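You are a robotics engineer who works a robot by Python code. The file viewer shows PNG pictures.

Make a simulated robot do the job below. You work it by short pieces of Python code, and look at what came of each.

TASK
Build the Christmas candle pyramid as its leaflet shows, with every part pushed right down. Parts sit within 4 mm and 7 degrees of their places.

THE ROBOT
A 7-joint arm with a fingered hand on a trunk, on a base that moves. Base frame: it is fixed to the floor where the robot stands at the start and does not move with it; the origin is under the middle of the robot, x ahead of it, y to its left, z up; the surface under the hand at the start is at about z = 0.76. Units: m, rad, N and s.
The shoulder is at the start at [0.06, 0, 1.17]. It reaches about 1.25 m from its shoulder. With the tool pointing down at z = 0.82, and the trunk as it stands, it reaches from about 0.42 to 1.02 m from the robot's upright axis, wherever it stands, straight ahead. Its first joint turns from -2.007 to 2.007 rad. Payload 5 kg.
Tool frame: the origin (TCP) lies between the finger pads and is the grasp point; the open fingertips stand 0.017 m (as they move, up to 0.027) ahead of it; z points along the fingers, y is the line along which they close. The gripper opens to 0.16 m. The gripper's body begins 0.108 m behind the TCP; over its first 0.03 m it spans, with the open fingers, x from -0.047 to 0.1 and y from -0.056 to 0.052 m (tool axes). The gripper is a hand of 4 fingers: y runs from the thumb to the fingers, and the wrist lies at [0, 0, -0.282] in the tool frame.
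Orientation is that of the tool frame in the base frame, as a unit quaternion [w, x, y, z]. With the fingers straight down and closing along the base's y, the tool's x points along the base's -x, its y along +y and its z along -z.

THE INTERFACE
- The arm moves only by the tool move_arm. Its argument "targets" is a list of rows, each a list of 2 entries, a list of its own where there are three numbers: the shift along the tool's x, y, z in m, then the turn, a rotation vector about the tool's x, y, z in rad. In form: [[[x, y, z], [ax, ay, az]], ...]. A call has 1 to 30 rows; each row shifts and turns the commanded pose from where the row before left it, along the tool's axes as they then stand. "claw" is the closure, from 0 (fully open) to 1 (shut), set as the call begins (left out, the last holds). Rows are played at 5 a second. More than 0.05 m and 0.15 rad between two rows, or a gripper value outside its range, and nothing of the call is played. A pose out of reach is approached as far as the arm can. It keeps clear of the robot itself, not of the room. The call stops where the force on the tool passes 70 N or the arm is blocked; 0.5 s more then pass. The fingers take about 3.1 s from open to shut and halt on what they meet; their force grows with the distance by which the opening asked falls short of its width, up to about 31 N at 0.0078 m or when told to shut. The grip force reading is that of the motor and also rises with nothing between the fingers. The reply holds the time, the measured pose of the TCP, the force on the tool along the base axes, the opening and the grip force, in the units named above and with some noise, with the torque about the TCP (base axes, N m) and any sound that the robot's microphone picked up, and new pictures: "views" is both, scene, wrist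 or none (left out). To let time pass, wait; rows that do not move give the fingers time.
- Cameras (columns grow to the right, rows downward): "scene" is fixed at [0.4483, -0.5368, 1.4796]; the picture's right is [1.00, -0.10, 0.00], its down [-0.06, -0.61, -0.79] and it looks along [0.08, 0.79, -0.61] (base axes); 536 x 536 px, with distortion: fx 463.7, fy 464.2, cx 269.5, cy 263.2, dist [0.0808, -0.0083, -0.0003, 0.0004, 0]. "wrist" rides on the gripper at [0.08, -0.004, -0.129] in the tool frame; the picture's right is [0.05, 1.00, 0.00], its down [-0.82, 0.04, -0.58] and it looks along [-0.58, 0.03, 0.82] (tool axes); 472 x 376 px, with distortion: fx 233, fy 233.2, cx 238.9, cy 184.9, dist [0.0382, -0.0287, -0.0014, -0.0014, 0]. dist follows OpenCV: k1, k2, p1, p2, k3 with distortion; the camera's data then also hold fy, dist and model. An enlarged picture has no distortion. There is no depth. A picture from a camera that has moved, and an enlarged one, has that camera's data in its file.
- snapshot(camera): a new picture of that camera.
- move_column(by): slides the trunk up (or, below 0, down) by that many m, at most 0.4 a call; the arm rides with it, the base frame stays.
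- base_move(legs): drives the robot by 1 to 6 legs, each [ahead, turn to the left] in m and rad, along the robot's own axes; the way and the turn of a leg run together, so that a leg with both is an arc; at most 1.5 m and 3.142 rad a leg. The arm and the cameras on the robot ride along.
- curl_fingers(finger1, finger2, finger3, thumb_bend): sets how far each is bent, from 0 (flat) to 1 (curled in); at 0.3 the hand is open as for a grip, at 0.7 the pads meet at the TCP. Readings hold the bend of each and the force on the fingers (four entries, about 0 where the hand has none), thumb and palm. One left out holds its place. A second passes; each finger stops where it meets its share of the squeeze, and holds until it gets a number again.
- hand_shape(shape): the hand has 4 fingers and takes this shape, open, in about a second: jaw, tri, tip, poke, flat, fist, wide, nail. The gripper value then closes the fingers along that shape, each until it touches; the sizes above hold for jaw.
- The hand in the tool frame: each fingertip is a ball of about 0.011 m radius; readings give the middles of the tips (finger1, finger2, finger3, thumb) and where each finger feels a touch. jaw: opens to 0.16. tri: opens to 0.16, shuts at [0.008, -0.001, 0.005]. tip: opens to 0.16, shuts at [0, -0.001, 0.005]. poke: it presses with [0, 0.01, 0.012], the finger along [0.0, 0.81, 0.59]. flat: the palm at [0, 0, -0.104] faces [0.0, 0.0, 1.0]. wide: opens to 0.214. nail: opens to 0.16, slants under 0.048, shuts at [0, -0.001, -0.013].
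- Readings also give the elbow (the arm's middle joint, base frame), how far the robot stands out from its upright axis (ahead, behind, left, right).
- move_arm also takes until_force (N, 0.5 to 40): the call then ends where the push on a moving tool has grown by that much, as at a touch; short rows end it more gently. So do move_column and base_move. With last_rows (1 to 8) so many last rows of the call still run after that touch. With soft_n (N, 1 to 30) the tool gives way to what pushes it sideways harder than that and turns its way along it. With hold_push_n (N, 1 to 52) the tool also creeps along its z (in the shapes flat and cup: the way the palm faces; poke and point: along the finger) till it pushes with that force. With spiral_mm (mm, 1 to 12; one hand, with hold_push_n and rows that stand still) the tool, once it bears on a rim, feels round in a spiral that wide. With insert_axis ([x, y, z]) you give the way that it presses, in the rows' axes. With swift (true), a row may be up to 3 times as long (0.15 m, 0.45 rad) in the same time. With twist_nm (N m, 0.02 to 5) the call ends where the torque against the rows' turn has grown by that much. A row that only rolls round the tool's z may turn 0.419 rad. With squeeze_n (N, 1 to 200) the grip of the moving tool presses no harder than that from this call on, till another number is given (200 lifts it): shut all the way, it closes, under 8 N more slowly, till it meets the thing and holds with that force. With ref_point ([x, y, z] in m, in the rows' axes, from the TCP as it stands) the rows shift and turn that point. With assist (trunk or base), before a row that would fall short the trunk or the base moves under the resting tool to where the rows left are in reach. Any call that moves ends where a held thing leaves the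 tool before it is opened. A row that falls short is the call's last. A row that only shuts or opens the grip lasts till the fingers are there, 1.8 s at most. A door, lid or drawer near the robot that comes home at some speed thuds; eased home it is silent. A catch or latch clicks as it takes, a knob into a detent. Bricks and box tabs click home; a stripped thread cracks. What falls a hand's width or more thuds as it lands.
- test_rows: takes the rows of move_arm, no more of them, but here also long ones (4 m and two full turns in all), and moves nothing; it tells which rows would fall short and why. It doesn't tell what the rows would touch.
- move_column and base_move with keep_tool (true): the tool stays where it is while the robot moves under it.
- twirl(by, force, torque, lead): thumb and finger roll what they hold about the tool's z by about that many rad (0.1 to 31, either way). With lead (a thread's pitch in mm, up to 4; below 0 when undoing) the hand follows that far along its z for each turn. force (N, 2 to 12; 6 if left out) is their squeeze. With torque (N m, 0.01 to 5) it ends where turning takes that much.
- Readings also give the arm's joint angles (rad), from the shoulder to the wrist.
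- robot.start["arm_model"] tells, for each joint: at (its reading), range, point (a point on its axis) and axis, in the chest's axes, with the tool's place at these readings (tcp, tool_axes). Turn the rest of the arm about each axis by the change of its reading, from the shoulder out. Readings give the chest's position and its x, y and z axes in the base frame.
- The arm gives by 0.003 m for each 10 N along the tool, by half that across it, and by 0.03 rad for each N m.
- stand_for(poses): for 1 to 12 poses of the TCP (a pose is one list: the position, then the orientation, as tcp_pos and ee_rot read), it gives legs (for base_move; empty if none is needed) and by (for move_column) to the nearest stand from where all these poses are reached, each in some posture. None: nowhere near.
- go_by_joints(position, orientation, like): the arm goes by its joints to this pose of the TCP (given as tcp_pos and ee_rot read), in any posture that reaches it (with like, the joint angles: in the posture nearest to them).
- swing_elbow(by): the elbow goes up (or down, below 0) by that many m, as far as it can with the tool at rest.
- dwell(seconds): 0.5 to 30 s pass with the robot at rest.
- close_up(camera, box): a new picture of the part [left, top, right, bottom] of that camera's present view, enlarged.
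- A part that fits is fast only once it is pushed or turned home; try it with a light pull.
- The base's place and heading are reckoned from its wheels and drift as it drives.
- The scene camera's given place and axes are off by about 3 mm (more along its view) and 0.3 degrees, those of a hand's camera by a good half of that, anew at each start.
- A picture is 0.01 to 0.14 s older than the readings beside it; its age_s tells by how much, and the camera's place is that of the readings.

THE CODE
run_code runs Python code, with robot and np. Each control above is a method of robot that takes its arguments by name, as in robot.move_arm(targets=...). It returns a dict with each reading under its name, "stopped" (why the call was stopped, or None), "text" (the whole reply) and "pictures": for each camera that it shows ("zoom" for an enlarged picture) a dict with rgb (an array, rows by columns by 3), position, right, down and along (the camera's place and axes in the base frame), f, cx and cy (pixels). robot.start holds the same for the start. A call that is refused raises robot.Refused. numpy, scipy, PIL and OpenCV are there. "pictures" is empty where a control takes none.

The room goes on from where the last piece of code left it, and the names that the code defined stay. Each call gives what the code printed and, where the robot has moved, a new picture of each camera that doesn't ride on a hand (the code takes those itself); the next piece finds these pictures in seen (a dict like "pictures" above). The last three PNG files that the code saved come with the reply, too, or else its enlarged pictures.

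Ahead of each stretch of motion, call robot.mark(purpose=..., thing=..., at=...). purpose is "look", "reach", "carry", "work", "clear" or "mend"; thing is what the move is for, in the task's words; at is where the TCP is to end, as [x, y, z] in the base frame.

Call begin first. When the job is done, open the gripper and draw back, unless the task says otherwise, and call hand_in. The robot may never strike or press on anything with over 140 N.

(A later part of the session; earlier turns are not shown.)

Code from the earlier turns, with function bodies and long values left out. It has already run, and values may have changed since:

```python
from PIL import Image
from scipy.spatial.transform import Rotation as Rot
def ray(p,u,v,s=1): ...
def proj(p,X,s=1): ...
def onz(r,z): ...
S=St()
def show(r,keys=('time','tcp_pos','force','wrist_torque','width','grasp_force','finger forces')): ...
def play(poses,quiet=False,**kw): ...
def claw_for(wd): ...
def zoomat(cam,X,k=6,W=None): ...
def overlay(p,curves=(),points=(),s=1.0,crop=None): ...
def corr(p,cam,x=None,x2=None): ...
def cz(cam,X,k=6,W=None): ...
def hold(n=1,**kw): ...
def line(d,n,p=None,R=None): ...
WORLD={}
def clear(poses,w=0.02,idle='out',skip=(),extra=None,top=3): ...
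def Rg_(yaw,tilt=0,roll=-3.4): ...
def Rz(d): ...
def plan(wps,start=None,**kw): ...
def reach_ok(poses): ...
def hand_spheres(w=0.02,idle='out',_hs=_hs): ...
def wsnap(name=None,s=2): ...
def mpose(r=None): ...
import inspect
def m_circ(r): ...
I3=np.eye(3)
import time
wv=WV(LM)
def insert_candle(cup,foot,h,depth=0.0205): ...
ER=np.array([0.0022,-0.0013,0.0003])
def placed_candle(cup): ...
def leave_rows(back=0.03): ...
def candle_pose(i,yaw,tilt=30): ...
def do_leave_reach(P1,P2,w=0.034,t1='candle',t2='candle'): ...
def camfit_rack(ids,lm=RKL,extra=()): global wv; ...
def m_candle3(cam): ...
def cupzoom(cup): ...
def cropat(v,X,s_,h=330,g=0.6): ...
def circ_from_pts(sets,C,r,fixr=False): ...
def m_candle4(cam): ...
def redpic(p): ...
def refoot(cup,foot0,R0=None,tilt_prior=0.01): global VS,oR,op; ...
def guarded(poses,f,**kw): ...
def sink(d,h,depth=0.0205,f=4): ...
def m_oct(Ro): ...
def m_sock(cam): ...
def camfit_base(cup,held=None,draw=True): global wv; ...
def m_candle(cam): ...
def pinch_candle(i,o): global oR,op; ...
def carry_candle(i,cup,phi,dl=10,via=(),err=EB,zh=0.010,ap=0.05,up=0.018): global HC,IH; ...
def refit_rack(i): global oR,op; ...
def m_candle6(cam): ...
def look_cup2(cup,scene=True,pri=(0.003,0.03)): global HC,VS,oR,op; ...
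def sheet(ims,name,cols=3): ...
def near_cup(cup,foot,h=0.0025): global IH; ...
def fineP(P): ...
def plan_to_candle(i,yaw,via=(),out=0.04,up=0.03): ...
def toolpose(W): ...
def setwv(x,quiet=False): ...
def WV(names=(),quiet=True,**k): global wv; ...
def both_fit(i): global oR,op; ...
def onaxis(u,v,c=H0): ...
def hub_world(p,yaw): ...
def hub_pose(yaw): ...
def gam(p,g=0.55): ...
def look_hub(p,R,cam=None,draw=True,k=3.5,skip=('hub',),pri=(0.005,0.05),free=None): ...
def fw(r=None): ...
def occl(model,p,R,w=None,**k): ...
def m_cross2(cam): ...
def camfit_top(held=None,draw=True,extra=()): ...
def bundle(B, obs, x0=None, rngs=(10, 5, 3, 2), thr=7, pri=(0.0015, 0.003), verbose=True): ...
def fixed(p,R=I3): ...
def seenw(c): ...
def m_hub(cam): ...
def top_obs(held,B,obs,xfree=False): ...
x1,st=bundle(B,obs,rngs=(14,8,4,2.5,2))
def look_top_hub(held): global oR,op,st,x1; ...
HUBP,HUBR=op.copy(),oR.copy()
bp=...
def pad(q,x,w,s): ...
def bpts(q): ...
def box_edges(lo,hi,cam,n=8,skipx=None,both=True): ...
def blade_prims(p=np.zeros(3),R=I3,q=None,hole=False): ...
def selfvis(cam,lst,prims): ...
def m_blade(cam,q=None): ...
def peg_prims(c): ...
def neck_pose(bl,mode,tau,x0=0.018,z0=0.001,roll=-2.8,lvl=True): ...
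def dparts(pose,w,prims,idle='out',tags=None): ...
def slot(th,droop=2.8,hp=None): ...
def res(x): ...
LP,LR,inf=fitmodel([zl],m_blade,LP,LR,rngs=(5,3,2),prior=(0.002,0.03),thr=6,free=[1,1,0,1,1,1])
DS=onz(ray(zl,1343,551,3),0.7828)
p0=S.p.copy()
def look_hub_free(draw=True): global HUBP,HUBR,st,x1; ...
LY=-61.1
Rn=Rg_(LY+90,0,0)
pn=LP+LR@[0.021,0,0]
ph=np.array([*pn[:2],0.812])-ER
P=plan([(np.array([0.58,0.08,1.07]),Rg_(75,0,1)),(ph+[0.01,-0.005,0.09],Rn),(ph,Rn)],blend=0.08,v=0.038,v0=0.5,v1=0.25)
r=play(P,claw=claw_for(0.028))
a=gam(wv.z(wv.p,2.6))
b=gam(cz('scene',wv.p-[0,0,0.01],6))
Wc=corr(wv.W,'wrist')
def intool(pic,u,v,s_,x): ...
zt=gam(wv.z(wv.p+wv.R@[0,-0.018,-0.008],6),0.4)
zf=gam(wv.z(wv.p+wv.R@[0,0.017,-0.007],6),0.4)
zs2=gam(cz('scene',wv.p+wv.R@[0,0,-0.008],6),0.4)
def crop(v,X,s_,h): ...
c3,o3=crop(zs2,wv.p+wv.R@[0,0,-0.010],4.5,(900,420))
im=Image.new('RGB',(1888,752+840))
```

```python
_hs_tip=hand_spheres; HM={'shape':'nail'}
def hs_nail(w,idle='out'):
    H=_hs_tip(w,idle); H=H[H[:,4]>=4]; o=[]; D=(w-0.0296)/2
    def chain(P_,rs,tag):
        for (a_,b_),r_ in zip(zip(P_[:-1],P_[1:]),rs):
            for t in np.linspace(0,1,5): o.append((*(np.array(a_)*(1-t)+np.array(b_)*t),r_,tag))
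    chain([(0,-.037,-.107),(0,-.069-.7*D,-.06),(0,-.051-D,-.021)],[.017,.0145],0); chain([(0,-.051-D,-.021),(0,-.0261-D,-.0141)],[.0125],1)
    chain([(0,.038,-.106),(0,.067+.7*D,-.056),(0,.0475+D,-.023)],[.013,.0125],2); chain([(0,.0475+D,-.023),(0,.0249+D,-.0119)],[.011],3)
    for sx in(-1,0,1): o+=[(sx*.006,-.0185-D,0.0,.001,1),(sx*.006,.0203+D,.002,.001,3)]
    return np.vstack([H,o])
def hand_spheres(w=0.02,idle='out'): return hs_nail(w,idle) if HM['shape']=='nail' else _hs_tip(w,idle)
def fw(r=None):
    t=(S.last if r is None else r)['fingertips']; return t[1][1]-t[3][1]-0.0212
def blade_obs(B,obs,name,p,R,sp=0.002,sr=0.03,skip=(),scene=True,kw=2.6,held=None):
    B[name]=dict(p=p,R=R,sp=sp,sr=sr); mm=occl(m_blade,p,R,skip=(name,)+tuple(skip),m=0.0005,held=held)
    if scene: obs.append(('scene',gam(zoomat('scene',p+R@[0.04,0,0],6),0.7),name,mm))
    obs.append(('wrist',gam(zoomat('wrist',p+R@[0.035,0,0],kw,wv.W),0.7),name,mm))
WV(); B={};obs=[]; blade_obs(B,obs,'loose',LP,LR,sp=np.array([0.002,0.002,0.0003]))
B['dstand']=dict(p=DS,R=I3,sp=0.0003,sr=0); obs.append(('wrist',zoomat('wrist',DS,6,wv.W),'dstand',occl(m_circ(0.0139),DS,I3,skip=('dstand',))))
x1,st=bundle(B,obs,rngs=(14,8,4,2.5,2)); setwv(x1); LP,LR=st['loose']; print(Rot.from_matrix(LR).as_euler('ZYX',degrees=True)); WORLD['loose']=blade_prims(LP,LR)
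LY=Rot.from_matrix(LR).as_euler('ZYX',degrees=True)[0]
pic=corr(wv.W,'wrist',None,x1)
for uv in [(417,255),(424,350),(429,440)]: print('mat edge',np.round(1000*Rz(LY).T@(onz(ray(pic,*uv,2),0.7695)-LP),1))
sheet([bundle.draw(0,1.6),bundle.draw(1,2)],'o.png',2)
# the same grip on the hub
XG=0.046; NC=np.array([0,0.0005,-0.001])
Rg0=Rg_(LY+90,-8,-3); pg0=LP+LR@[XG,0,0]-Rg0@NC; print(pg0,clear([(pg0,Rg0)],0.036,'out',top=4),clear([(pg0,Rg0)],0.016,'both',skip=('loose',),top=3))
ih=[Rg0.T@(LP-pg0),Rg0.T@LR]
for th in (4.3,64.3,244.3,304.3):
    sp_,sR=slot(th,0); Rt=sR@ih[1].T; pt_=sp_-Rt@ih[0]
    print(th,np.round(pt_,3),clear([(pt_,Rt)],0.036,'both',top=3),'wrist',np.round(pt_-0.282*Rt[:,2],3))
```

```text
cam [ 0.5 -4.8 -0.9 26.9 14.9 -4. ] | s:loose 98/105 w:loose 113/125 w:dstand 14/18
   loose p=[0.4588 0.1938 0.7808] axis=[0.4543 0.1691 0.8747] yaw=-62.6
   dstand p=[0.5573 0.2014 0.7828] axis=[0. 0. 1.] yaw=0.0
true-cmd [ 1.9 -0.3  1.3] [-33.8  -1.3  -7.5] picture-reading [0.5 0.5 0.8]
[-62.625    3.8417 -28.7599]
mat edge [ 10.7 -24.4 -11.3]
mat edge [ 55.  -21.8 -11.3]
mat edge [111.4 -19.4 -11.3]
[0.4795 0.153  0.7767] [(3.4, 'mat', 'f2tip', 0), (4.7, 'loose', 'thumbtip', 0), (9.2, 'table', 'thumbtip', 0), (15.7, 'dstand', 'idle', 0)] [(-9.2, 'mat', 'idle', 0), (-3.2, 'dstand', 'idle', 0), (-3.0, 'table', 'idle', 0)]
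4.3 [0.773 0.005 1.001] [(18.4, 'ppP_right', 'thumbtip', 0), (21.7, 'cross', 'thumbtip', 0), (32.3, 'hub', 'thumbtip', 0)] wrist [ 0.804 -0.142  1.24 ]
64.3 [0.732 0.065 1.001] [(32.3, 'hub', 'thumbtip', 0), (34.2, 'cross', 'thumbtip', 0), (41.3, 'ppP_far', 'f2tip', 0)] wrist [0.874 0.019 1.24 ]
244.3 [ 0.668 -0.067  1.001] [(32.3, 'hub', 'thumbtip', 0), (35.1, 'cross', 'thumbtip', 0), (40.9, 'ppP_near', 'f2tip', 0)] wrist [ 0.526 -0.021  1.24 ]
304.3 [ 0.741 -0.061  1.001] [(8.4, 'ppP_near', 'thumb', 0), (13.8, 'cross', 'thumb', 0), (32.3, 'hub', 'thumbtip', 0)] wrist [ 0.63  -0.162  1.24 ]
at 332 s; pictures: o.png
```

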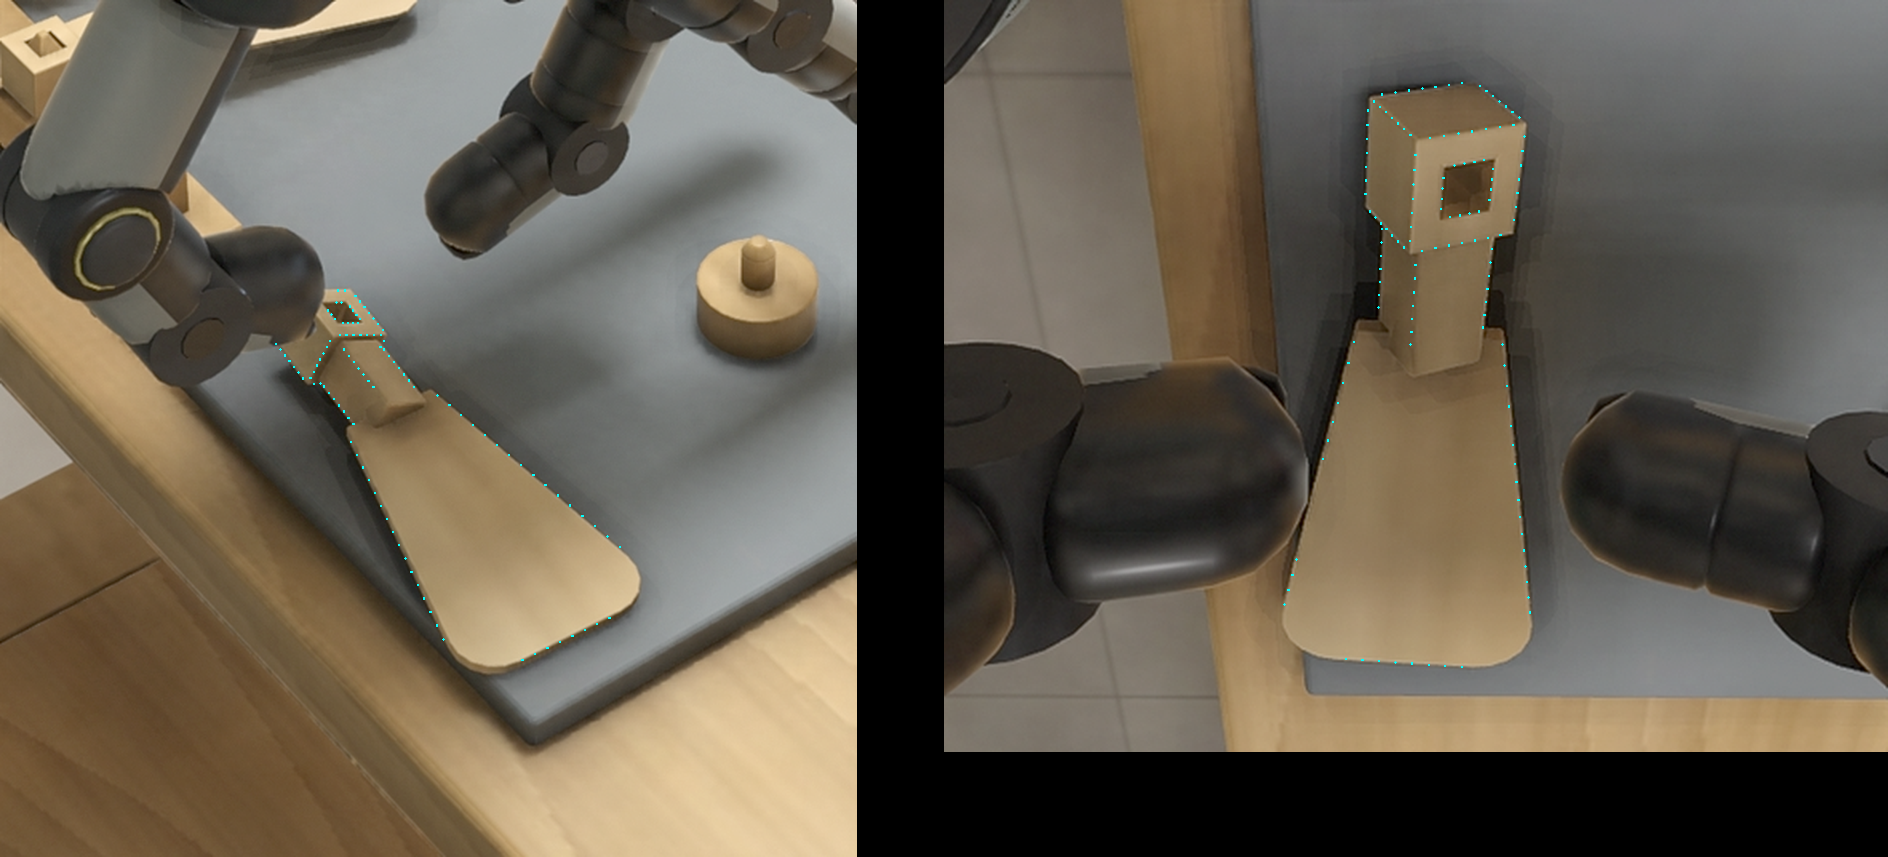

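```python
_src=inspect.getsource(bundle).replace("return np.concatenate(parts(z2)+[y])","e=np.concatenate(parts(z2)); c_=max(0.7,rng/5); return np.r_[np.sign(e)*c_*np.sqrt(np.log1p((e/c_)**2))/sig,y]").replace(",loss='cauchy',f_scale=max(0.6,rng/5))",")").replace("verbose=True","verbose=True,sig=1.3")
exec(_src)
LR0=Rot.from_euler('ZYX',[-61.5,5.2,-29],degrees=True).as_matrix()
B={};obs=[]; setwv(np.zeros(6),True); blade_obs(B,obs,'loose',LP,LR0,sp=np.array([0.002,0.002,0.0003]),sr=0.01)
B['dstand']=dict(p=DS,R=I3,sp=0.0005,sr=0); obs.append(('wrist',zoomat('wrist',DS,6,wv.W),'dstand',occl(m_circ(0.0139),DS,I3,skip=('dstand',))))
x1,st=bundle(B,obs,rngs=(14,8,4,2.5,2)); setwv(x1); LP,LR=st['loose']; print(Rot.from_matrix(LR).as_euler('ZYX',degrees=True)); WORLD['loose']=blade_prims(LP,LR)
LY=Rot.from_matrix(LR).as_euler('ZYX',degrees=True)[0]; print('stand',Rz(LY).T@(DS-LP))
pic=corr(wv.W,'wrist',None,x1)
for uv in [(417,255),(424,350),(429,440)]: print('mat edge',np.round(1000*Rz(LY).T@(onz(ray(pic,*uv,2),0.7695)-LP),1))
XG=0.045; Rg0=Rg_(LY+90,-3,-3.5); pg0=LP+LR@[XG,0,0]-Rg0@NC; print(pg0,clear([(pg0,Rg0)],0.035,'out',top=4),clear([(pg0,Rg0)],0.012,'both',skip=('loose',),top=3))
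```

```text
cam [-1.8  0.   0.5 -0.4  1.2 -1.6] | s:loose 98/103 w:loose 116/126 w:dstand 17/18
   loose p=[0.4588 0.1936 0.7811] axis=[0.4612 0.1487 0.8747] yaw=-61.9
   dstand p=[0.5572 0.2019 0.7825] axis=[0. 0. 1.] yaw=0.0
true-cmd [ 2.4 -1.5  0.7] [-5.5  4.8  2.3] picture-reading [0.5 0.5 0.8]
[-61.9406   5.5953 -28.4878]
stand [0.0394 0.0907 0.0017]
mat edge [ 10.3 -24.3 -11.6]
mat edge [ 53.6 -21.7 -11.6]
mat edge [107.9 -19.2 -11.6]
[0.4795 0.1539 0.7757] [(2.6, 'mat', 'thumbtip', 0), (4.5, 'loose', 'thumbtip', 0), (8.6, 'table', 'thumbtip', 0), (16.2, 'dstand', 'idle', 0)] [(-6.8, 'mat', 'idle', 0), (-1.5, 'dstand', 'idle', 0), (-0.6, 'table', 'idle', 0)]
at 332 s; pictures: 1546_zoom.png, 1547_zoom.png, 1548_zoom.png
```

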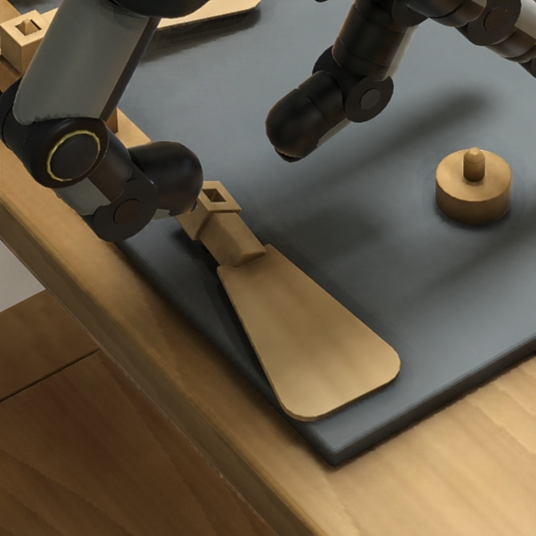

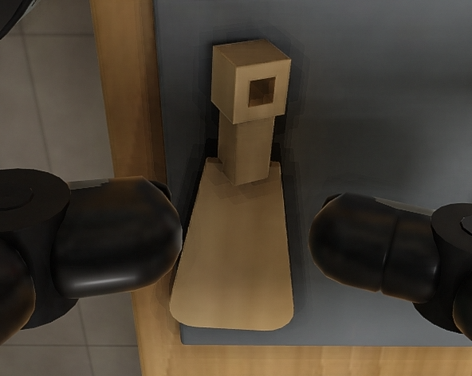

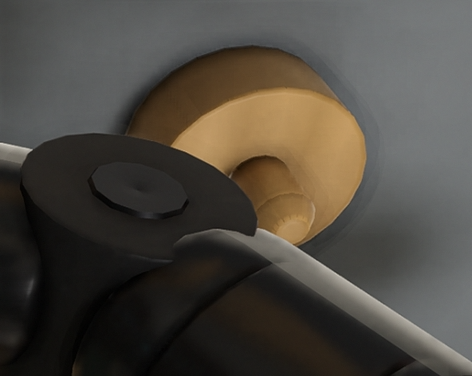

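```python
XG=0.044; Rg0=Rg_(LY+92,-3,-3.5); pg0=LP+LR@[XG,0,0]-Rg0@NC; g=pg0-wv.err; S.e=wv.err.copy()
P=plan([(g+[0,0,0.012],Rg0),(g+[0,0,0.003],Rg0)],blend=0.012,v=0.012,v0=0.6,v1=0.4)+[(g-[0,0,z],Rg0) for z in (-0.0015,0,0.001,0.002,0.003,0.004,0.005,0.006,0.007)]
print(len(P),clear([(p+wv.err,R) for p,R in fineP(P[:-8])],0.035,'out',top=3))
r=guarded(P,2.5,claw=claw_for(0.035)); time.sleep(0.3); print(r['fingertips'],r['finger forces'],r.get('touch'))
def look_loose(scene=True,sp=np.array([0.002,0.002,0.0003]),sr=0.01,stand=True):
    global x1,st,LP,LR
    WV(); B={};obs=[]; blade_obs(B,obs,'loose',LP,LR,sp=sp,sr=sr,scene=scene,kw=2.2)
    if stand and seenw(DS): B['dstand']=dict(p=DS,R=I3,sp=0.0005,sr=0); obs.append(('wrist',zoomat('wrist',DS,6,wv.W),'dstand',occl(m_circ(0.0139),DS,I3,skip=('dstand',))))
    x1,st=bundle(B,obs,rngs=(14,8,4,2.5,2)); setwv(x1); LP,LR=st['loose']
    print('blade ypr',Rot.from_matrix(LR).as_euler('ZYX',degrees=True),'grip point in tool',np.round(1000*wv.R.T@(LP+LR@[XG,0,0]-wv.p),1),'tcp z',round(wv.p[2],4))
    sheet([bundle.draw(0,1.6),bundle.draw(1,2)],'o.png',2)
look_loose()
```

```text
14 [(4.1, 'mat', 'thumbtip', 15), (4.5, 'loose', 'thumbtip', 15), (10.2, 'table', 'thumbtip', 15)]
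stopped: None | time=335.3 tcp_pos=[0.4794, 0.1531, 0.7704] force=[0.8, 0.7, 0.5] wrist_torque=[0.0, 0.01, 0.0] width=0.033 grasp_force=0.1 finger forces=[0.0, 0.1, 0.1, 0.0, 0.1, 0.1]
  rows 14 err mm [ 3.1684 -0.1516  2.9481] mrad [-4.6638  2.1467 -4.8064]
   ["joints allow a turn about the tool's z of: [1.396, -2.967]"]
[[0.0295, 0.1248, -0.0154], [0.0002, 0.0281, -0.0116], [-0.03, 0.1248, -0.0149], [0.0006, -0.0304, -0.0141]] [0.0, 0.1, 0.1, 0.0, 0.1, 0.1] None
cam [-0.3  0.2  0.1  1.3  1.  -1.5] | s:loose 51/57 w:loose 125/139 w:dstand 8/8
   loose p=[0.4586 0.1937 0.7813] axis=[0.4568 0.1502 0.8768] yaw=-62.0
   dstand p=[0.5573 0.2021 0.7827] axis=[0. 0. 1.] yaw=0.0
true-cmd [ 2.7 -1.2  3.2] [-4.3  1.  -3.9] picture-reading [-0.3 -0.5  0.2]
blade ypr [-62.0249   5.3149 -28.2853] grip point in tool [ 0.3  0.1 -6. ] tcp z 0.7713
at 335 s; pictures: scene, o.png
```

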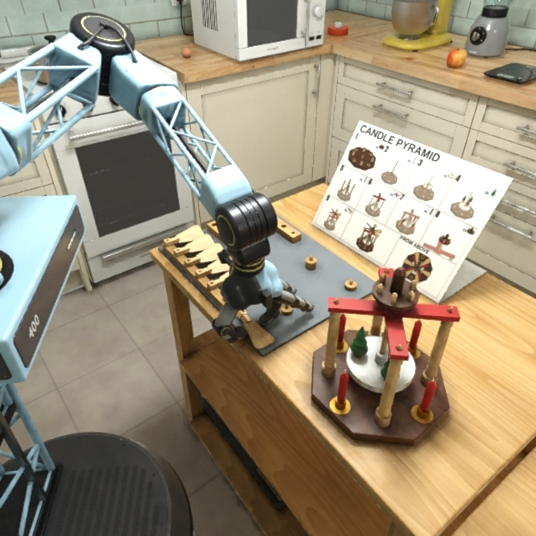

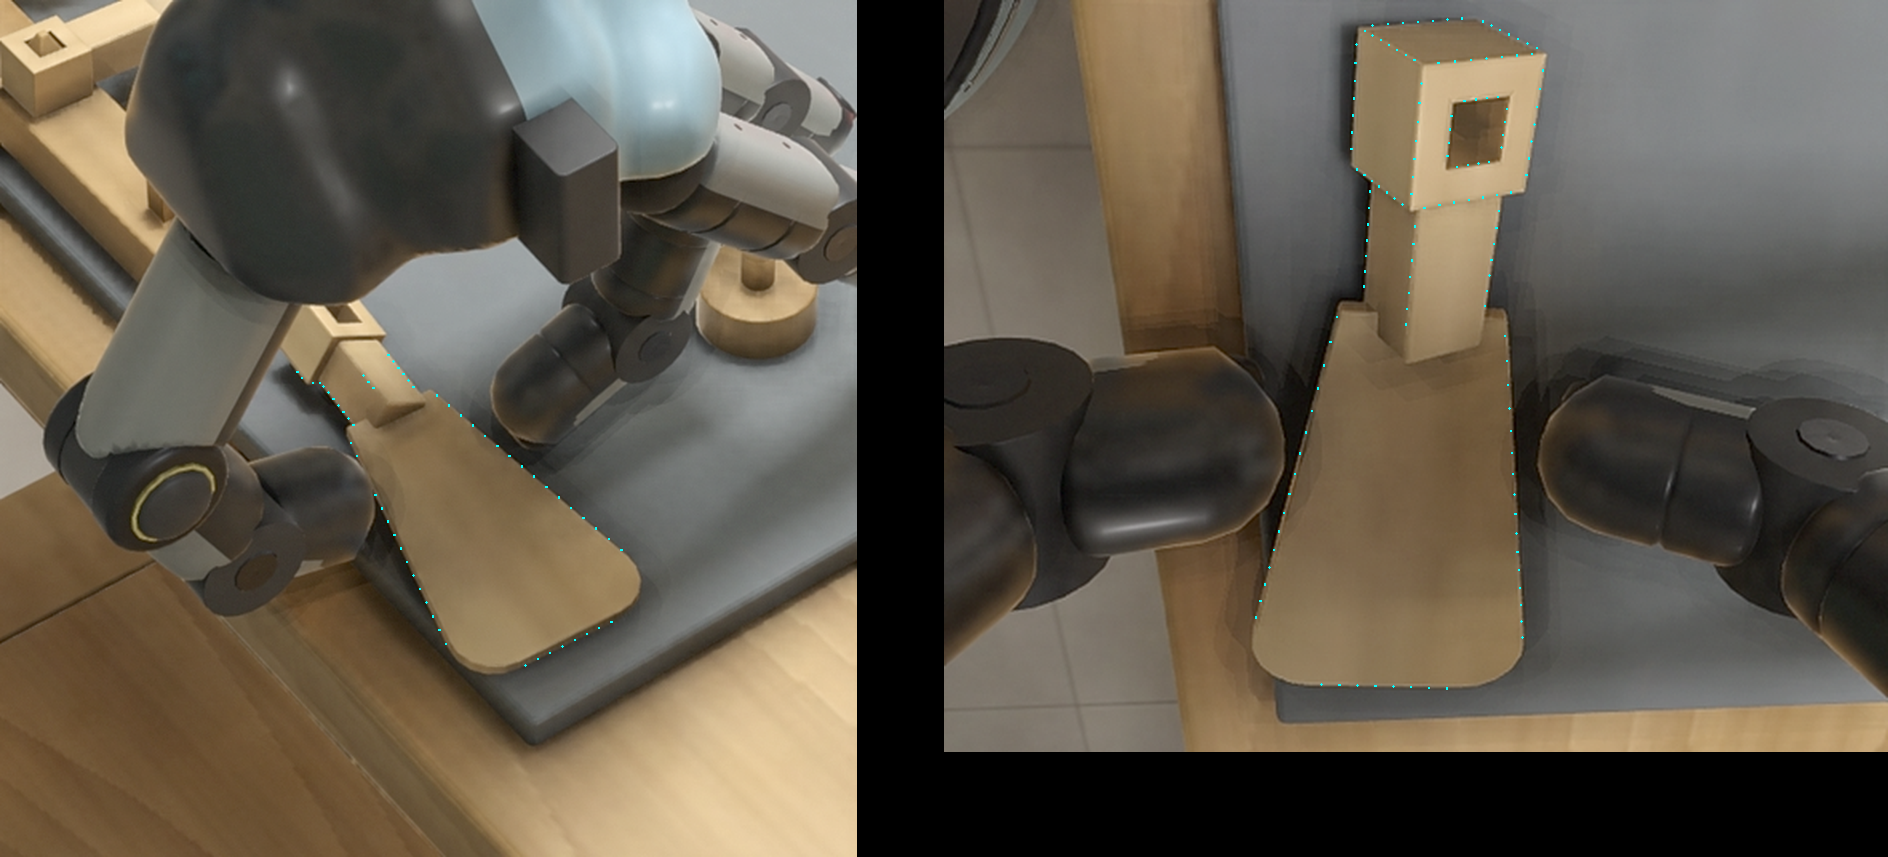

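```python
S.e=wv.err.copy()
r=guarded(line([0,0,-0.006],8),2); time.sleep(0.3); print(r['fingertips'],r['finger forces'],r.get('touch'))
look_loose()
```

```text
stopped: stopped in row 4: the force on the tool changed by as much as was asked; the commanded pose now lies on the row's line, as far along as the tool got | time=336.7 tcp_pos=[0.4783, 0.1531, 0.7692] force=[0.4, 0.1, 1.3] wrist_torque=[-0.01, 0.03, -0.02] width=0.0332 grasp_force=0.2 finger forces=[0.1, 0.1, 0.1, 0.1, 0.9, 0.1]
  rows 8 err mm [ 2.0684 -0.1566  7.7481] mrad [-4.6638  2.1467 -4.8064]
   ['touch: [-, -, -, [-0.0089, -0.0221, -0.0021]]', "joints allow a turn about the tool's z of: [1.396, -2.967]", "stopped in row 4: the force on the tool changed by as much as was asked; the commanded pose now lies on the row's line, as far along as the tool got"]
  cmd now [0.4766 0.1563 0.7658] t -1.05
[[0.0295, 0.1248, -0.0154], [0.0002, 0.0281, -0.0116], [-0.03, 0.1248, -0.0149], [0.0006, -0.0304, -0.0141]] [0.1, 0.1, 0.1, 0.1, 0.9, 0.1] [None, None, None, [-0.0089, -0.0221, -0.0021]]
cam [-0.9  0.3 -0.2  1.1  1.5 -0.3] | s:loose 48/57 w:loose 124/140 w:dstand 6/7
   loose p=[0.4584 0.194  0.7814] axis=[0.4552 0.1494 0.8778] yaw=-62.0
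   dstand p=[0.5575 0.2019 0.7829] axis=[0. 0. 1.] yaw=0.0
true-cmd [ 2.  -1.   4.3] [-4.2  1.8 -4.5] picture-reading [ 0.8  0.1 -0. ]
blade ypr [-62.0443   5.3009 -28.1722] grip point in tool [ 0.3  0.7 -7.2] tcp z 0.7701
at 337 s; pictures: scene, o.png
```

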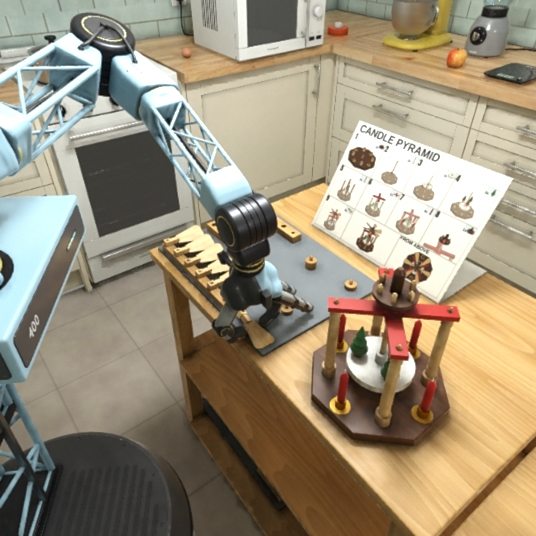

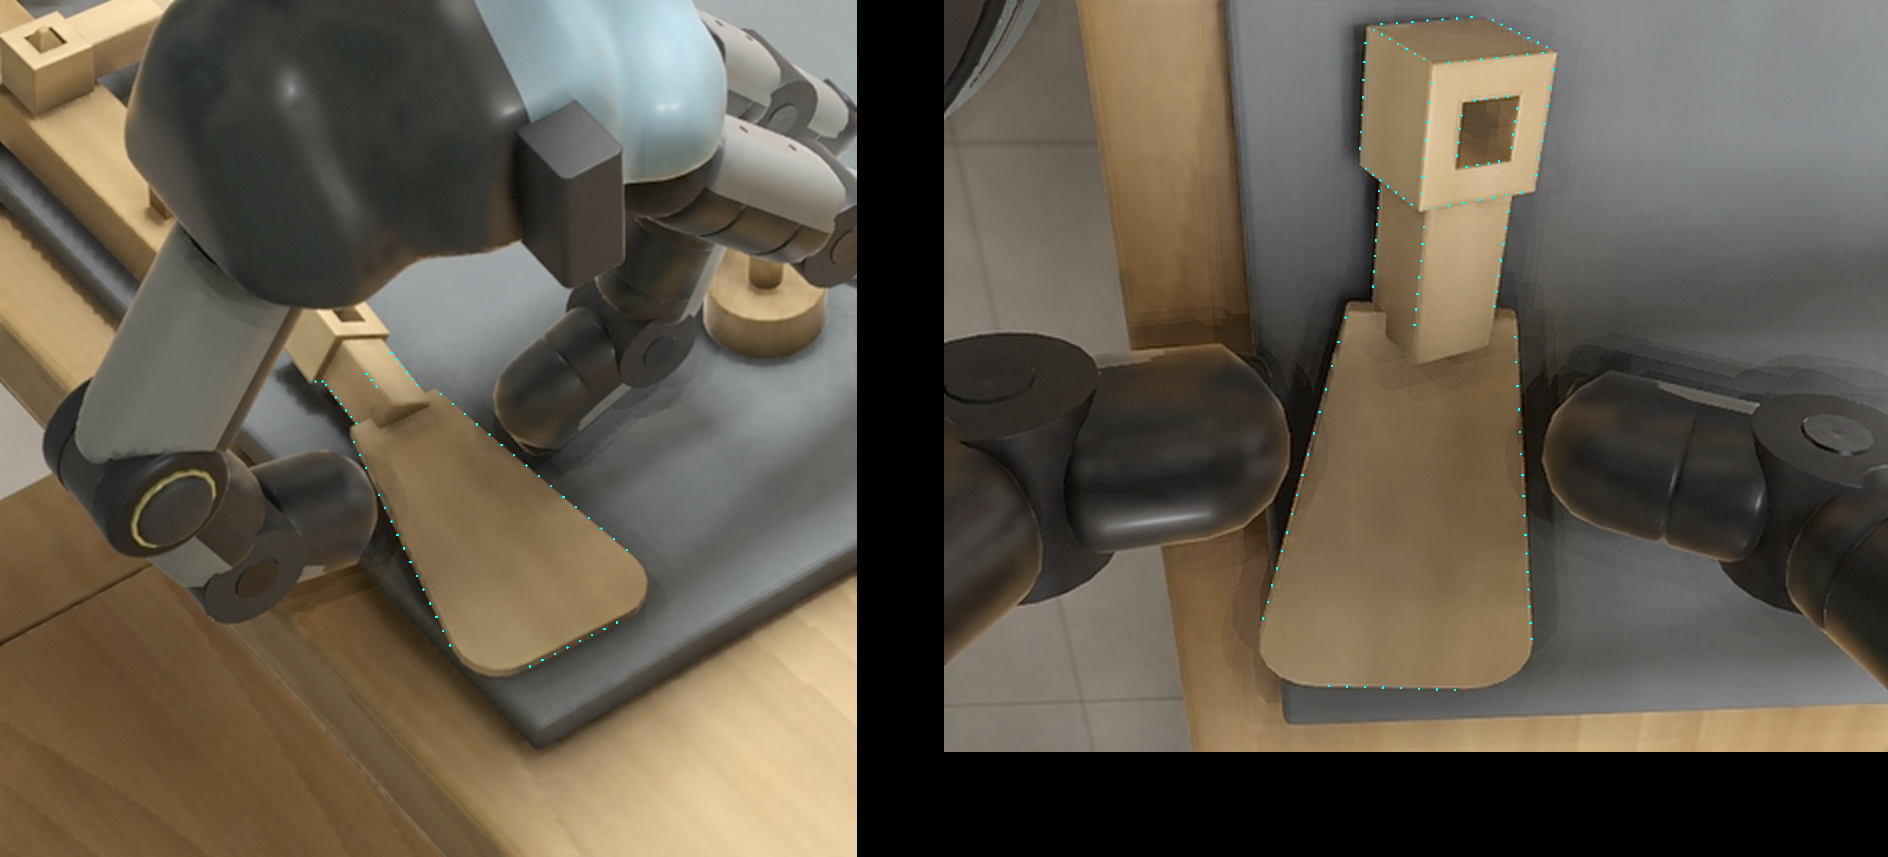

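```python
z_touch=wv.p[2]
r=play(line([0,0,0.0035],2)+[(S.p+[0,0,0.0035],S.R)],quiet=True); show(r); time.sleep(0.3)
look_loose(); print('raised mm',1000*(wv.p[2]-z_touch))
```

```text
stopped: None | time=337.5 tcp_pos=[0.4803, 0.1533, 0.7726] force=[-0.3, -0.3, -1.1] wrist_torque=[-0.03, 0.03, -0.01] width=0.0346 grasp_force=0.1 finger forces=[0.0, 0.0, 0.0, 0.0, 0.0, 0.0]
cam [-0.7  0.7 -0.8  1.5  1.1 -1.2] | s:loose 56/58 w:loose 127/140 w:dstand 8/9
   loose p=[0.4586 0.1935 0.7815] axis=[0.4537 0.1484 0.8787] yaw=-62.1
   dstand p=[0.5574 0.2019 0.7828] axis=[0. 0. 1.] yaw=0.0
true-cmd [ 2.4 -1.1  4.1] [-4.9  0.4 -4.3] picture-reading [-1.1 -0.3 -0.9]
blade ypr [-62.0678   5.2973 -28.0591] grip point in tool [-0.2  0.2 -4. ] tcp z 0.7734
raised mm 3.3352629596155037
at 337 s; pictures: scene, o.png
```

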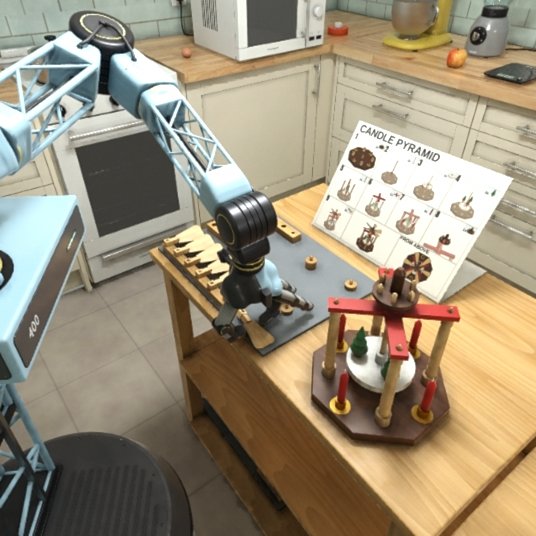

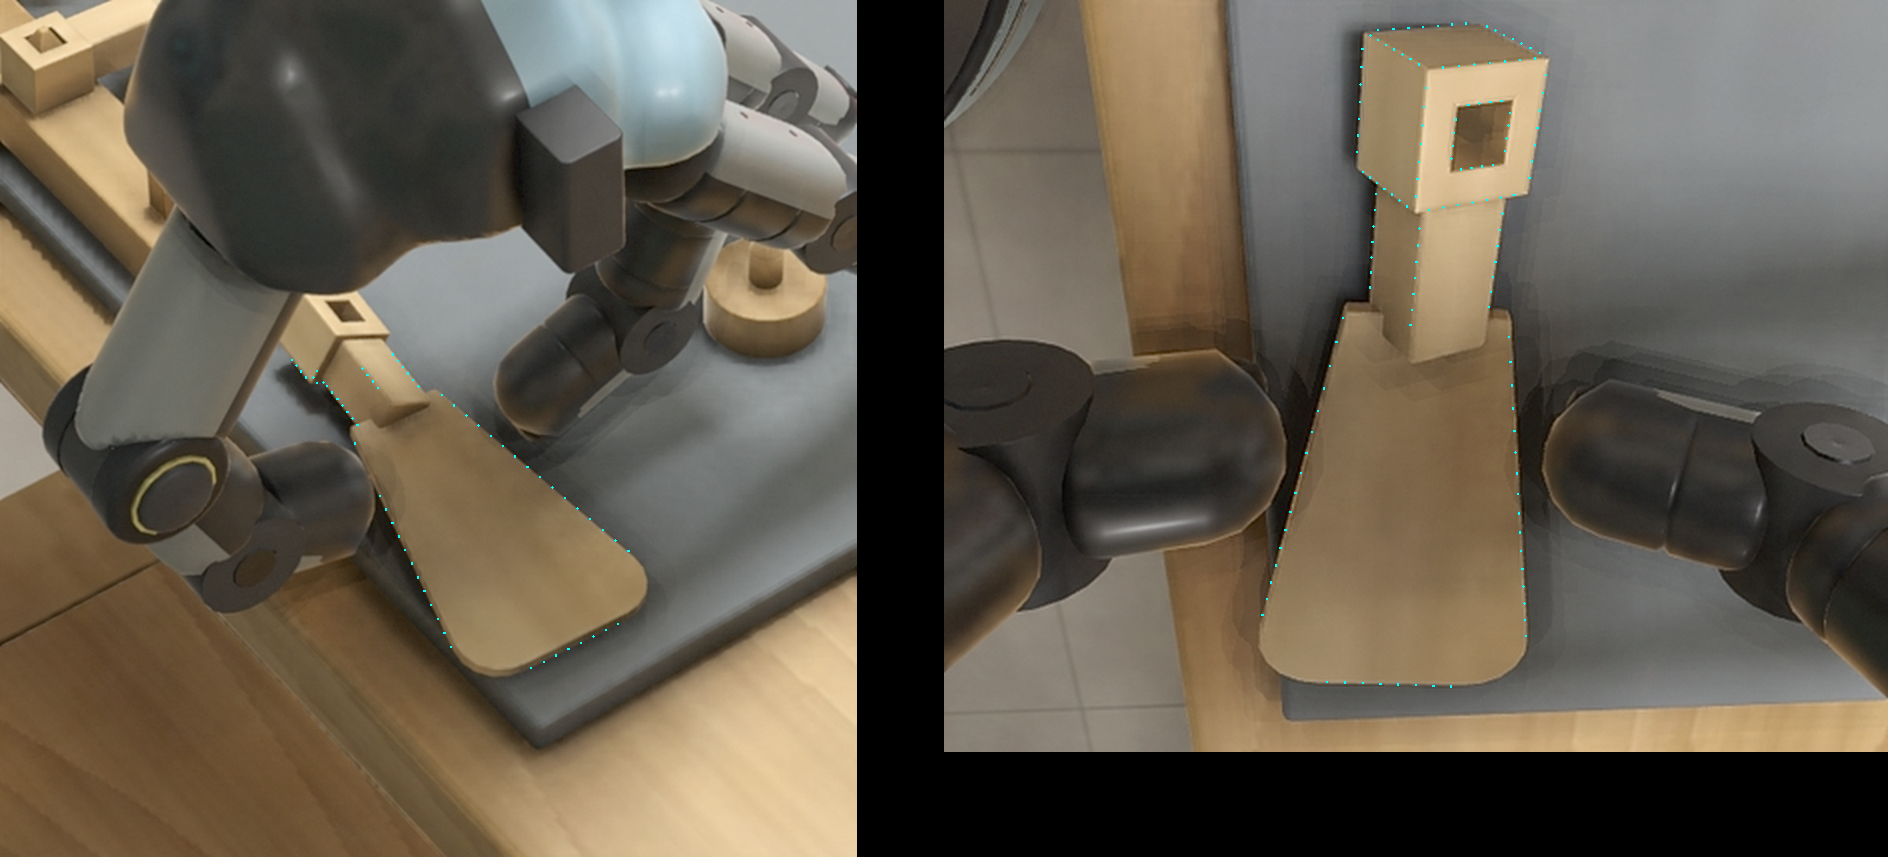

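```python
look_loose()
w=wsnap('w.png',2)
print(wv.p,wv.err,mpose()[0])
```

```text
cam [-0.7  0.9 -0.9  1.2  1.3 -1.1] | s:loose 57/59 w:loose 126/140 w:dstand 8/9
   loose p=[0.4587 0.1934 0.7815] axis=[0.4528 0.1478 0.8793] yaw=-62.1
   dstand p=[0.5575 0.2018 0.7828] axis=[0. 0. 1.] yaw=0.0
true-cmd [ 2.4 -1.1  4.3] [-4.9  0.8 -4.3] picture-reading [-1.1 -0.3 -0.9]
blade ypr [-62.09     5.2828 -27.9908] grip point in tool [-0.2  0.2 -3.9] tcp z 0.7736
[0.479  0.1551 0.7736] [ 0.0024 -0.0011  0.0043] [0.4807 0.1563 0.7732]
at 337 s; pictures: o.png, w.png
```

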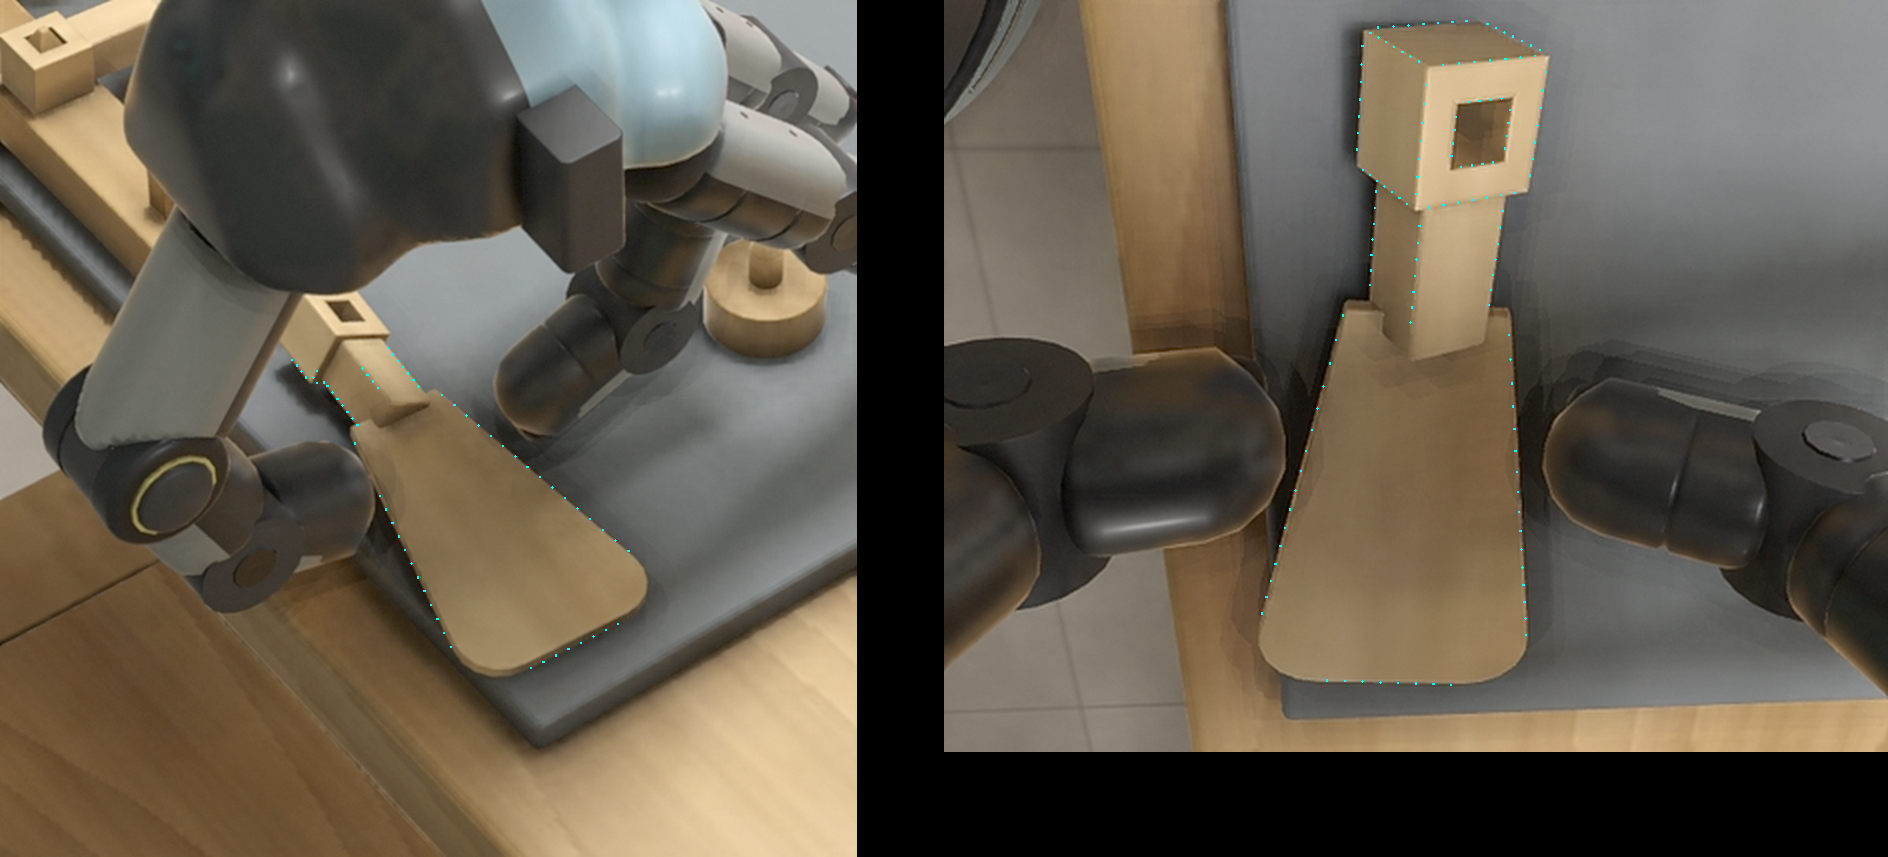

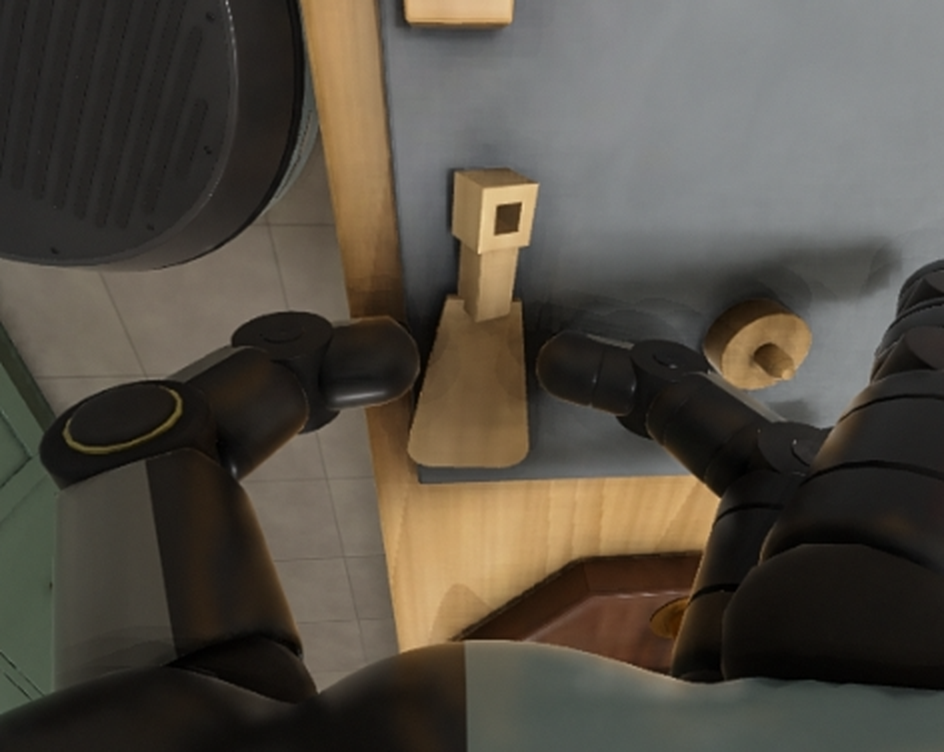

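```python
S.p=S.p+np.array([0,0,0.0033]); S.e=mpose()[0]-S.p
print('paddle edge pts in tool',[np.round(1000*wv.R.T@(LP+LR@(np.array([XG,0,0])+sg*0.0141*np.array([0,np.cos(bp['al']),np.sin(bp['al'])]))-wv.p),1) for sg in(-1,1)])
z0=mpose()[0][2]
r=play(line([0,0,-0.0018],2)); print('sank',1000*(z0-mpose()[0][2]))
```

```text
paddle edge pts in tool [array([  0.2, -13.9,  -4.3]), array([-0.7, 14.2, -3.5])]
stopped: None | time=338.1 tcp_pos=[0.4789, 0.1543, 0.7698] force=[0.1, -0.9, 0.4] wrist_torque=[-0.04, -0.02, 0.03] width=0.0346 grasp_force=0.1 finger forces=[0.0, 0.1, 0.0, 0.0, 0.0, 0.0]
  rows 2 err mm [ 2.6629  1.0461 -0.4019] mrad [-4.6638  2.1467 -4.8064]
   ["joints allow a turn about the tool's z of: [1.396, -2.967]"]
sank 2.7999999999999137
at 338 s; pictures: scene
```

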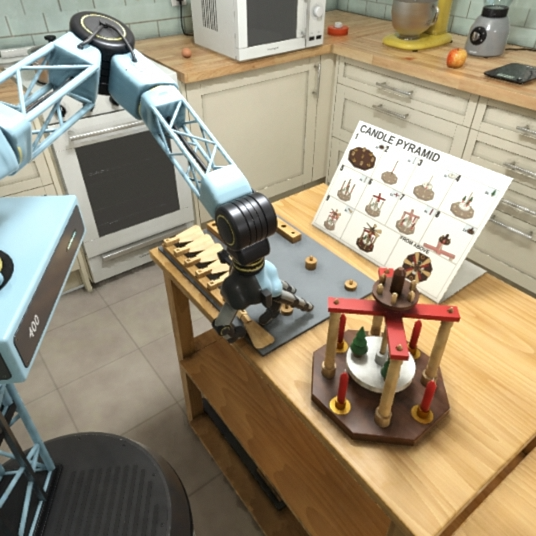

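```python
look_loose()
print('paddle edge pts in tool',[np.round(1000*wv.R.T@(LP+LR@(np.array([XG,0,0])+sg*0.0141*np.array([0,np.cos(bp['al']),np.sin(bp['al'])]))-wv.p),1) for sg in(-1,1)])
print({k:v for k,v in S.last.items() if 'touch' in k or 'finger' in k})
```

```text
cam [-1.1  0.4 -0.8  1.2  0.9 -0.5] | s:loose 52/58 w:loose 127/139 w:dstand 9/9
   loose p=[0.4586 0.1936 0.7816] axis=[0.4536 0.1477 0.8789] yaw=-62.1
   dstand p=[0.5574 0.2018 0.7828] axis=[0. 0. 1.] yaw=0.0
true-cmd [ 2.2 -1.2  1.1] [-4.4  2.2 -5.3] picture-reading [ 0.6 -1.5  0.6]
blade ypr [-62.1139   5.3073 -28.0336] grip point in tool [-0.   0.4 -5.6] tcp z 0.772
paddle edge pts in tool [array([  0.5, -13.7,  -6. ]), array([-0.5, 14.5, -5.1])]
{'finger forces': [0.0, 0.1, 0.0, 0.0, 0.0, 0.0], 'fingertips': [[0.0295, 0.1248, -0.0154], [0.0002, 0.0281, -0.0116], [-0.03, 0.1248, -0.0149], [0.001, -0.0308, -0.0124]]}
at 338 s; pictures: o.png
```

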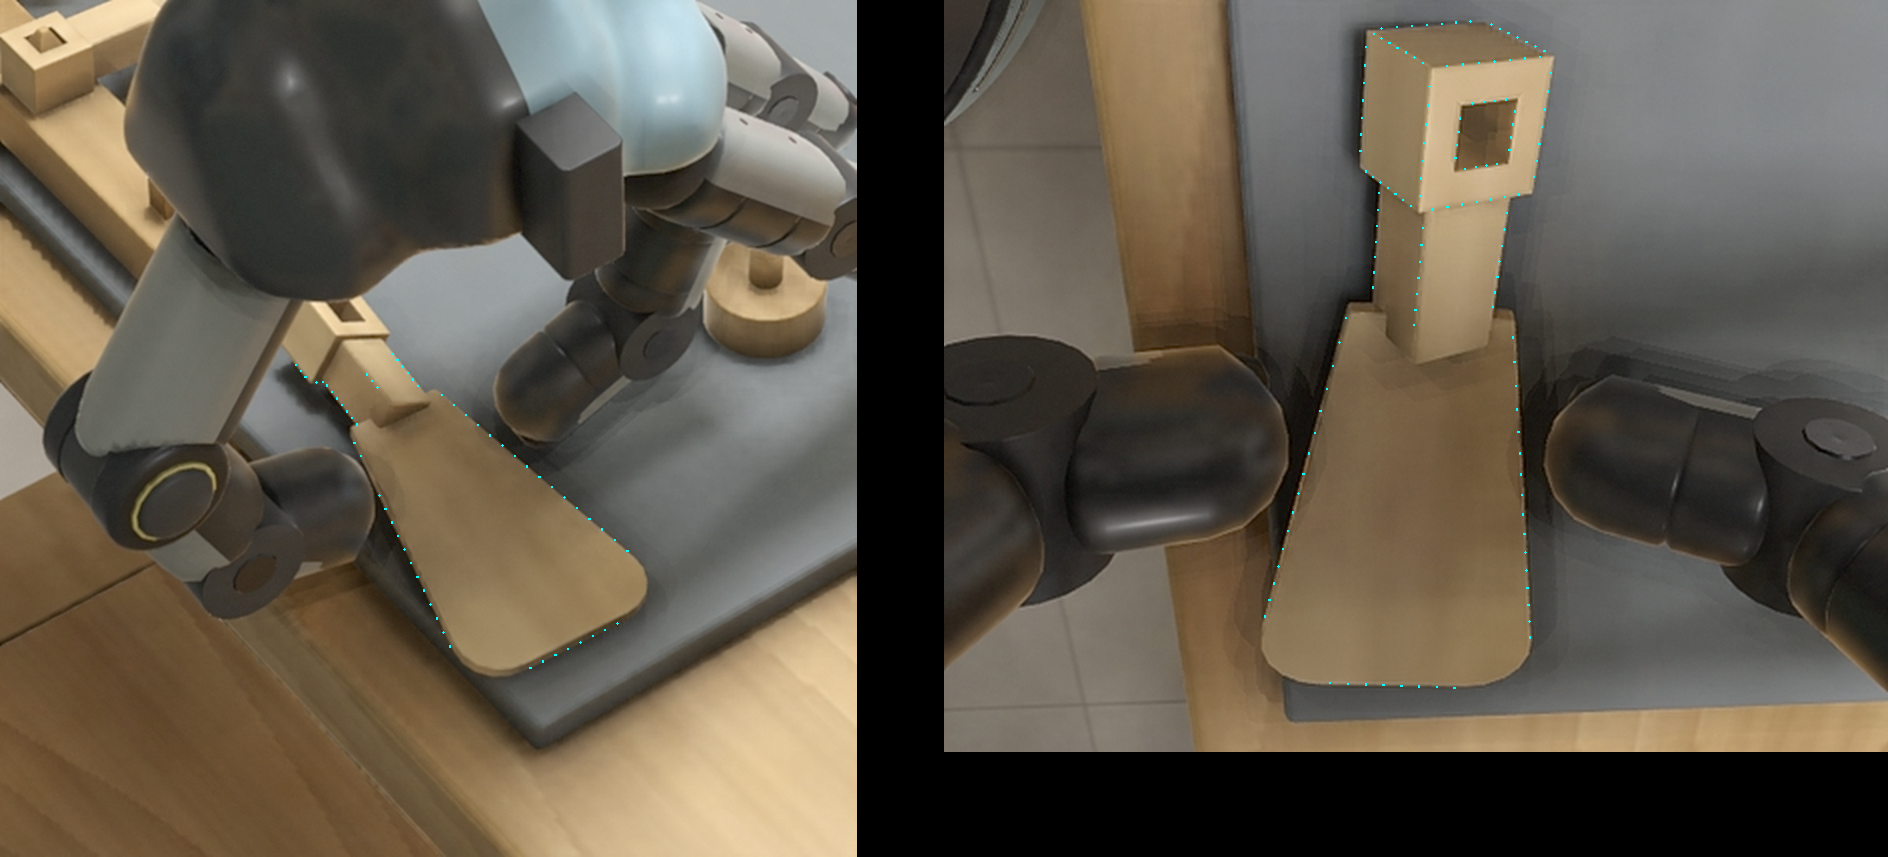

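```python
r=hold(3,claw=1.0,squeeze_n=5)
print({k:v for k,v in r.items() if 'touch' in k or 'finger' in k or k=='bend'})
print([l for l in r['text'].split('\n') if 'touch' in l])
```

```text
stopped: None | time=339.8 tcp_pos=[0.4789, 0.153, 0.7713] force=[-0.3, 0.5, 3.3] wrist_torque=[0.0, -0.08, 0.05] width=0.0223 grasp_force=5.1 finger forces=[0.0, 4.1, 1.0, 0.1, 3.8, 0.0]
  rows 3 err mm [ 2.6688 -0.2539  1.0981] mrad [-4.6638  2.1467 -4.8064]
   ['mean force: [0.01, 0.16, 0.72]', 'touch: [-, [-0.0016, 0.013, -0.0045], [-0.0305, 0.1075, 0.0068], [-0.0018, -0.0167, -0.0061]]', "joints allow a turn about the tool's z of: [1.396, -2.967]"]
{'bend': [0.17, 0.71, 0.16, 0.54], 'finger forces': [0.0, 4.1, 1.0, 0.1, 3.8, 0.0], 'fingertips': [[0.0299, 0.1061, -0.0008], [-0.0004, 0.0203, -0.0126], [-0.0297, 0.1081, -0.0019], [-0.0004, -0.0247, -0.0153]], 'touch': [None, [-0.0016, 0.013, -0.0045], [-0.0305, 0.1075, 0.0068], [-0.0018, -0.0167, -0.0061]]}
['touch: [-, [-0.0016, 0.013, -0.0045], [-0.0305, 0.1075, 0.0068], [-0.0018, -0.0167, -0.0061]]']
at 340 s; pictures: scene
```

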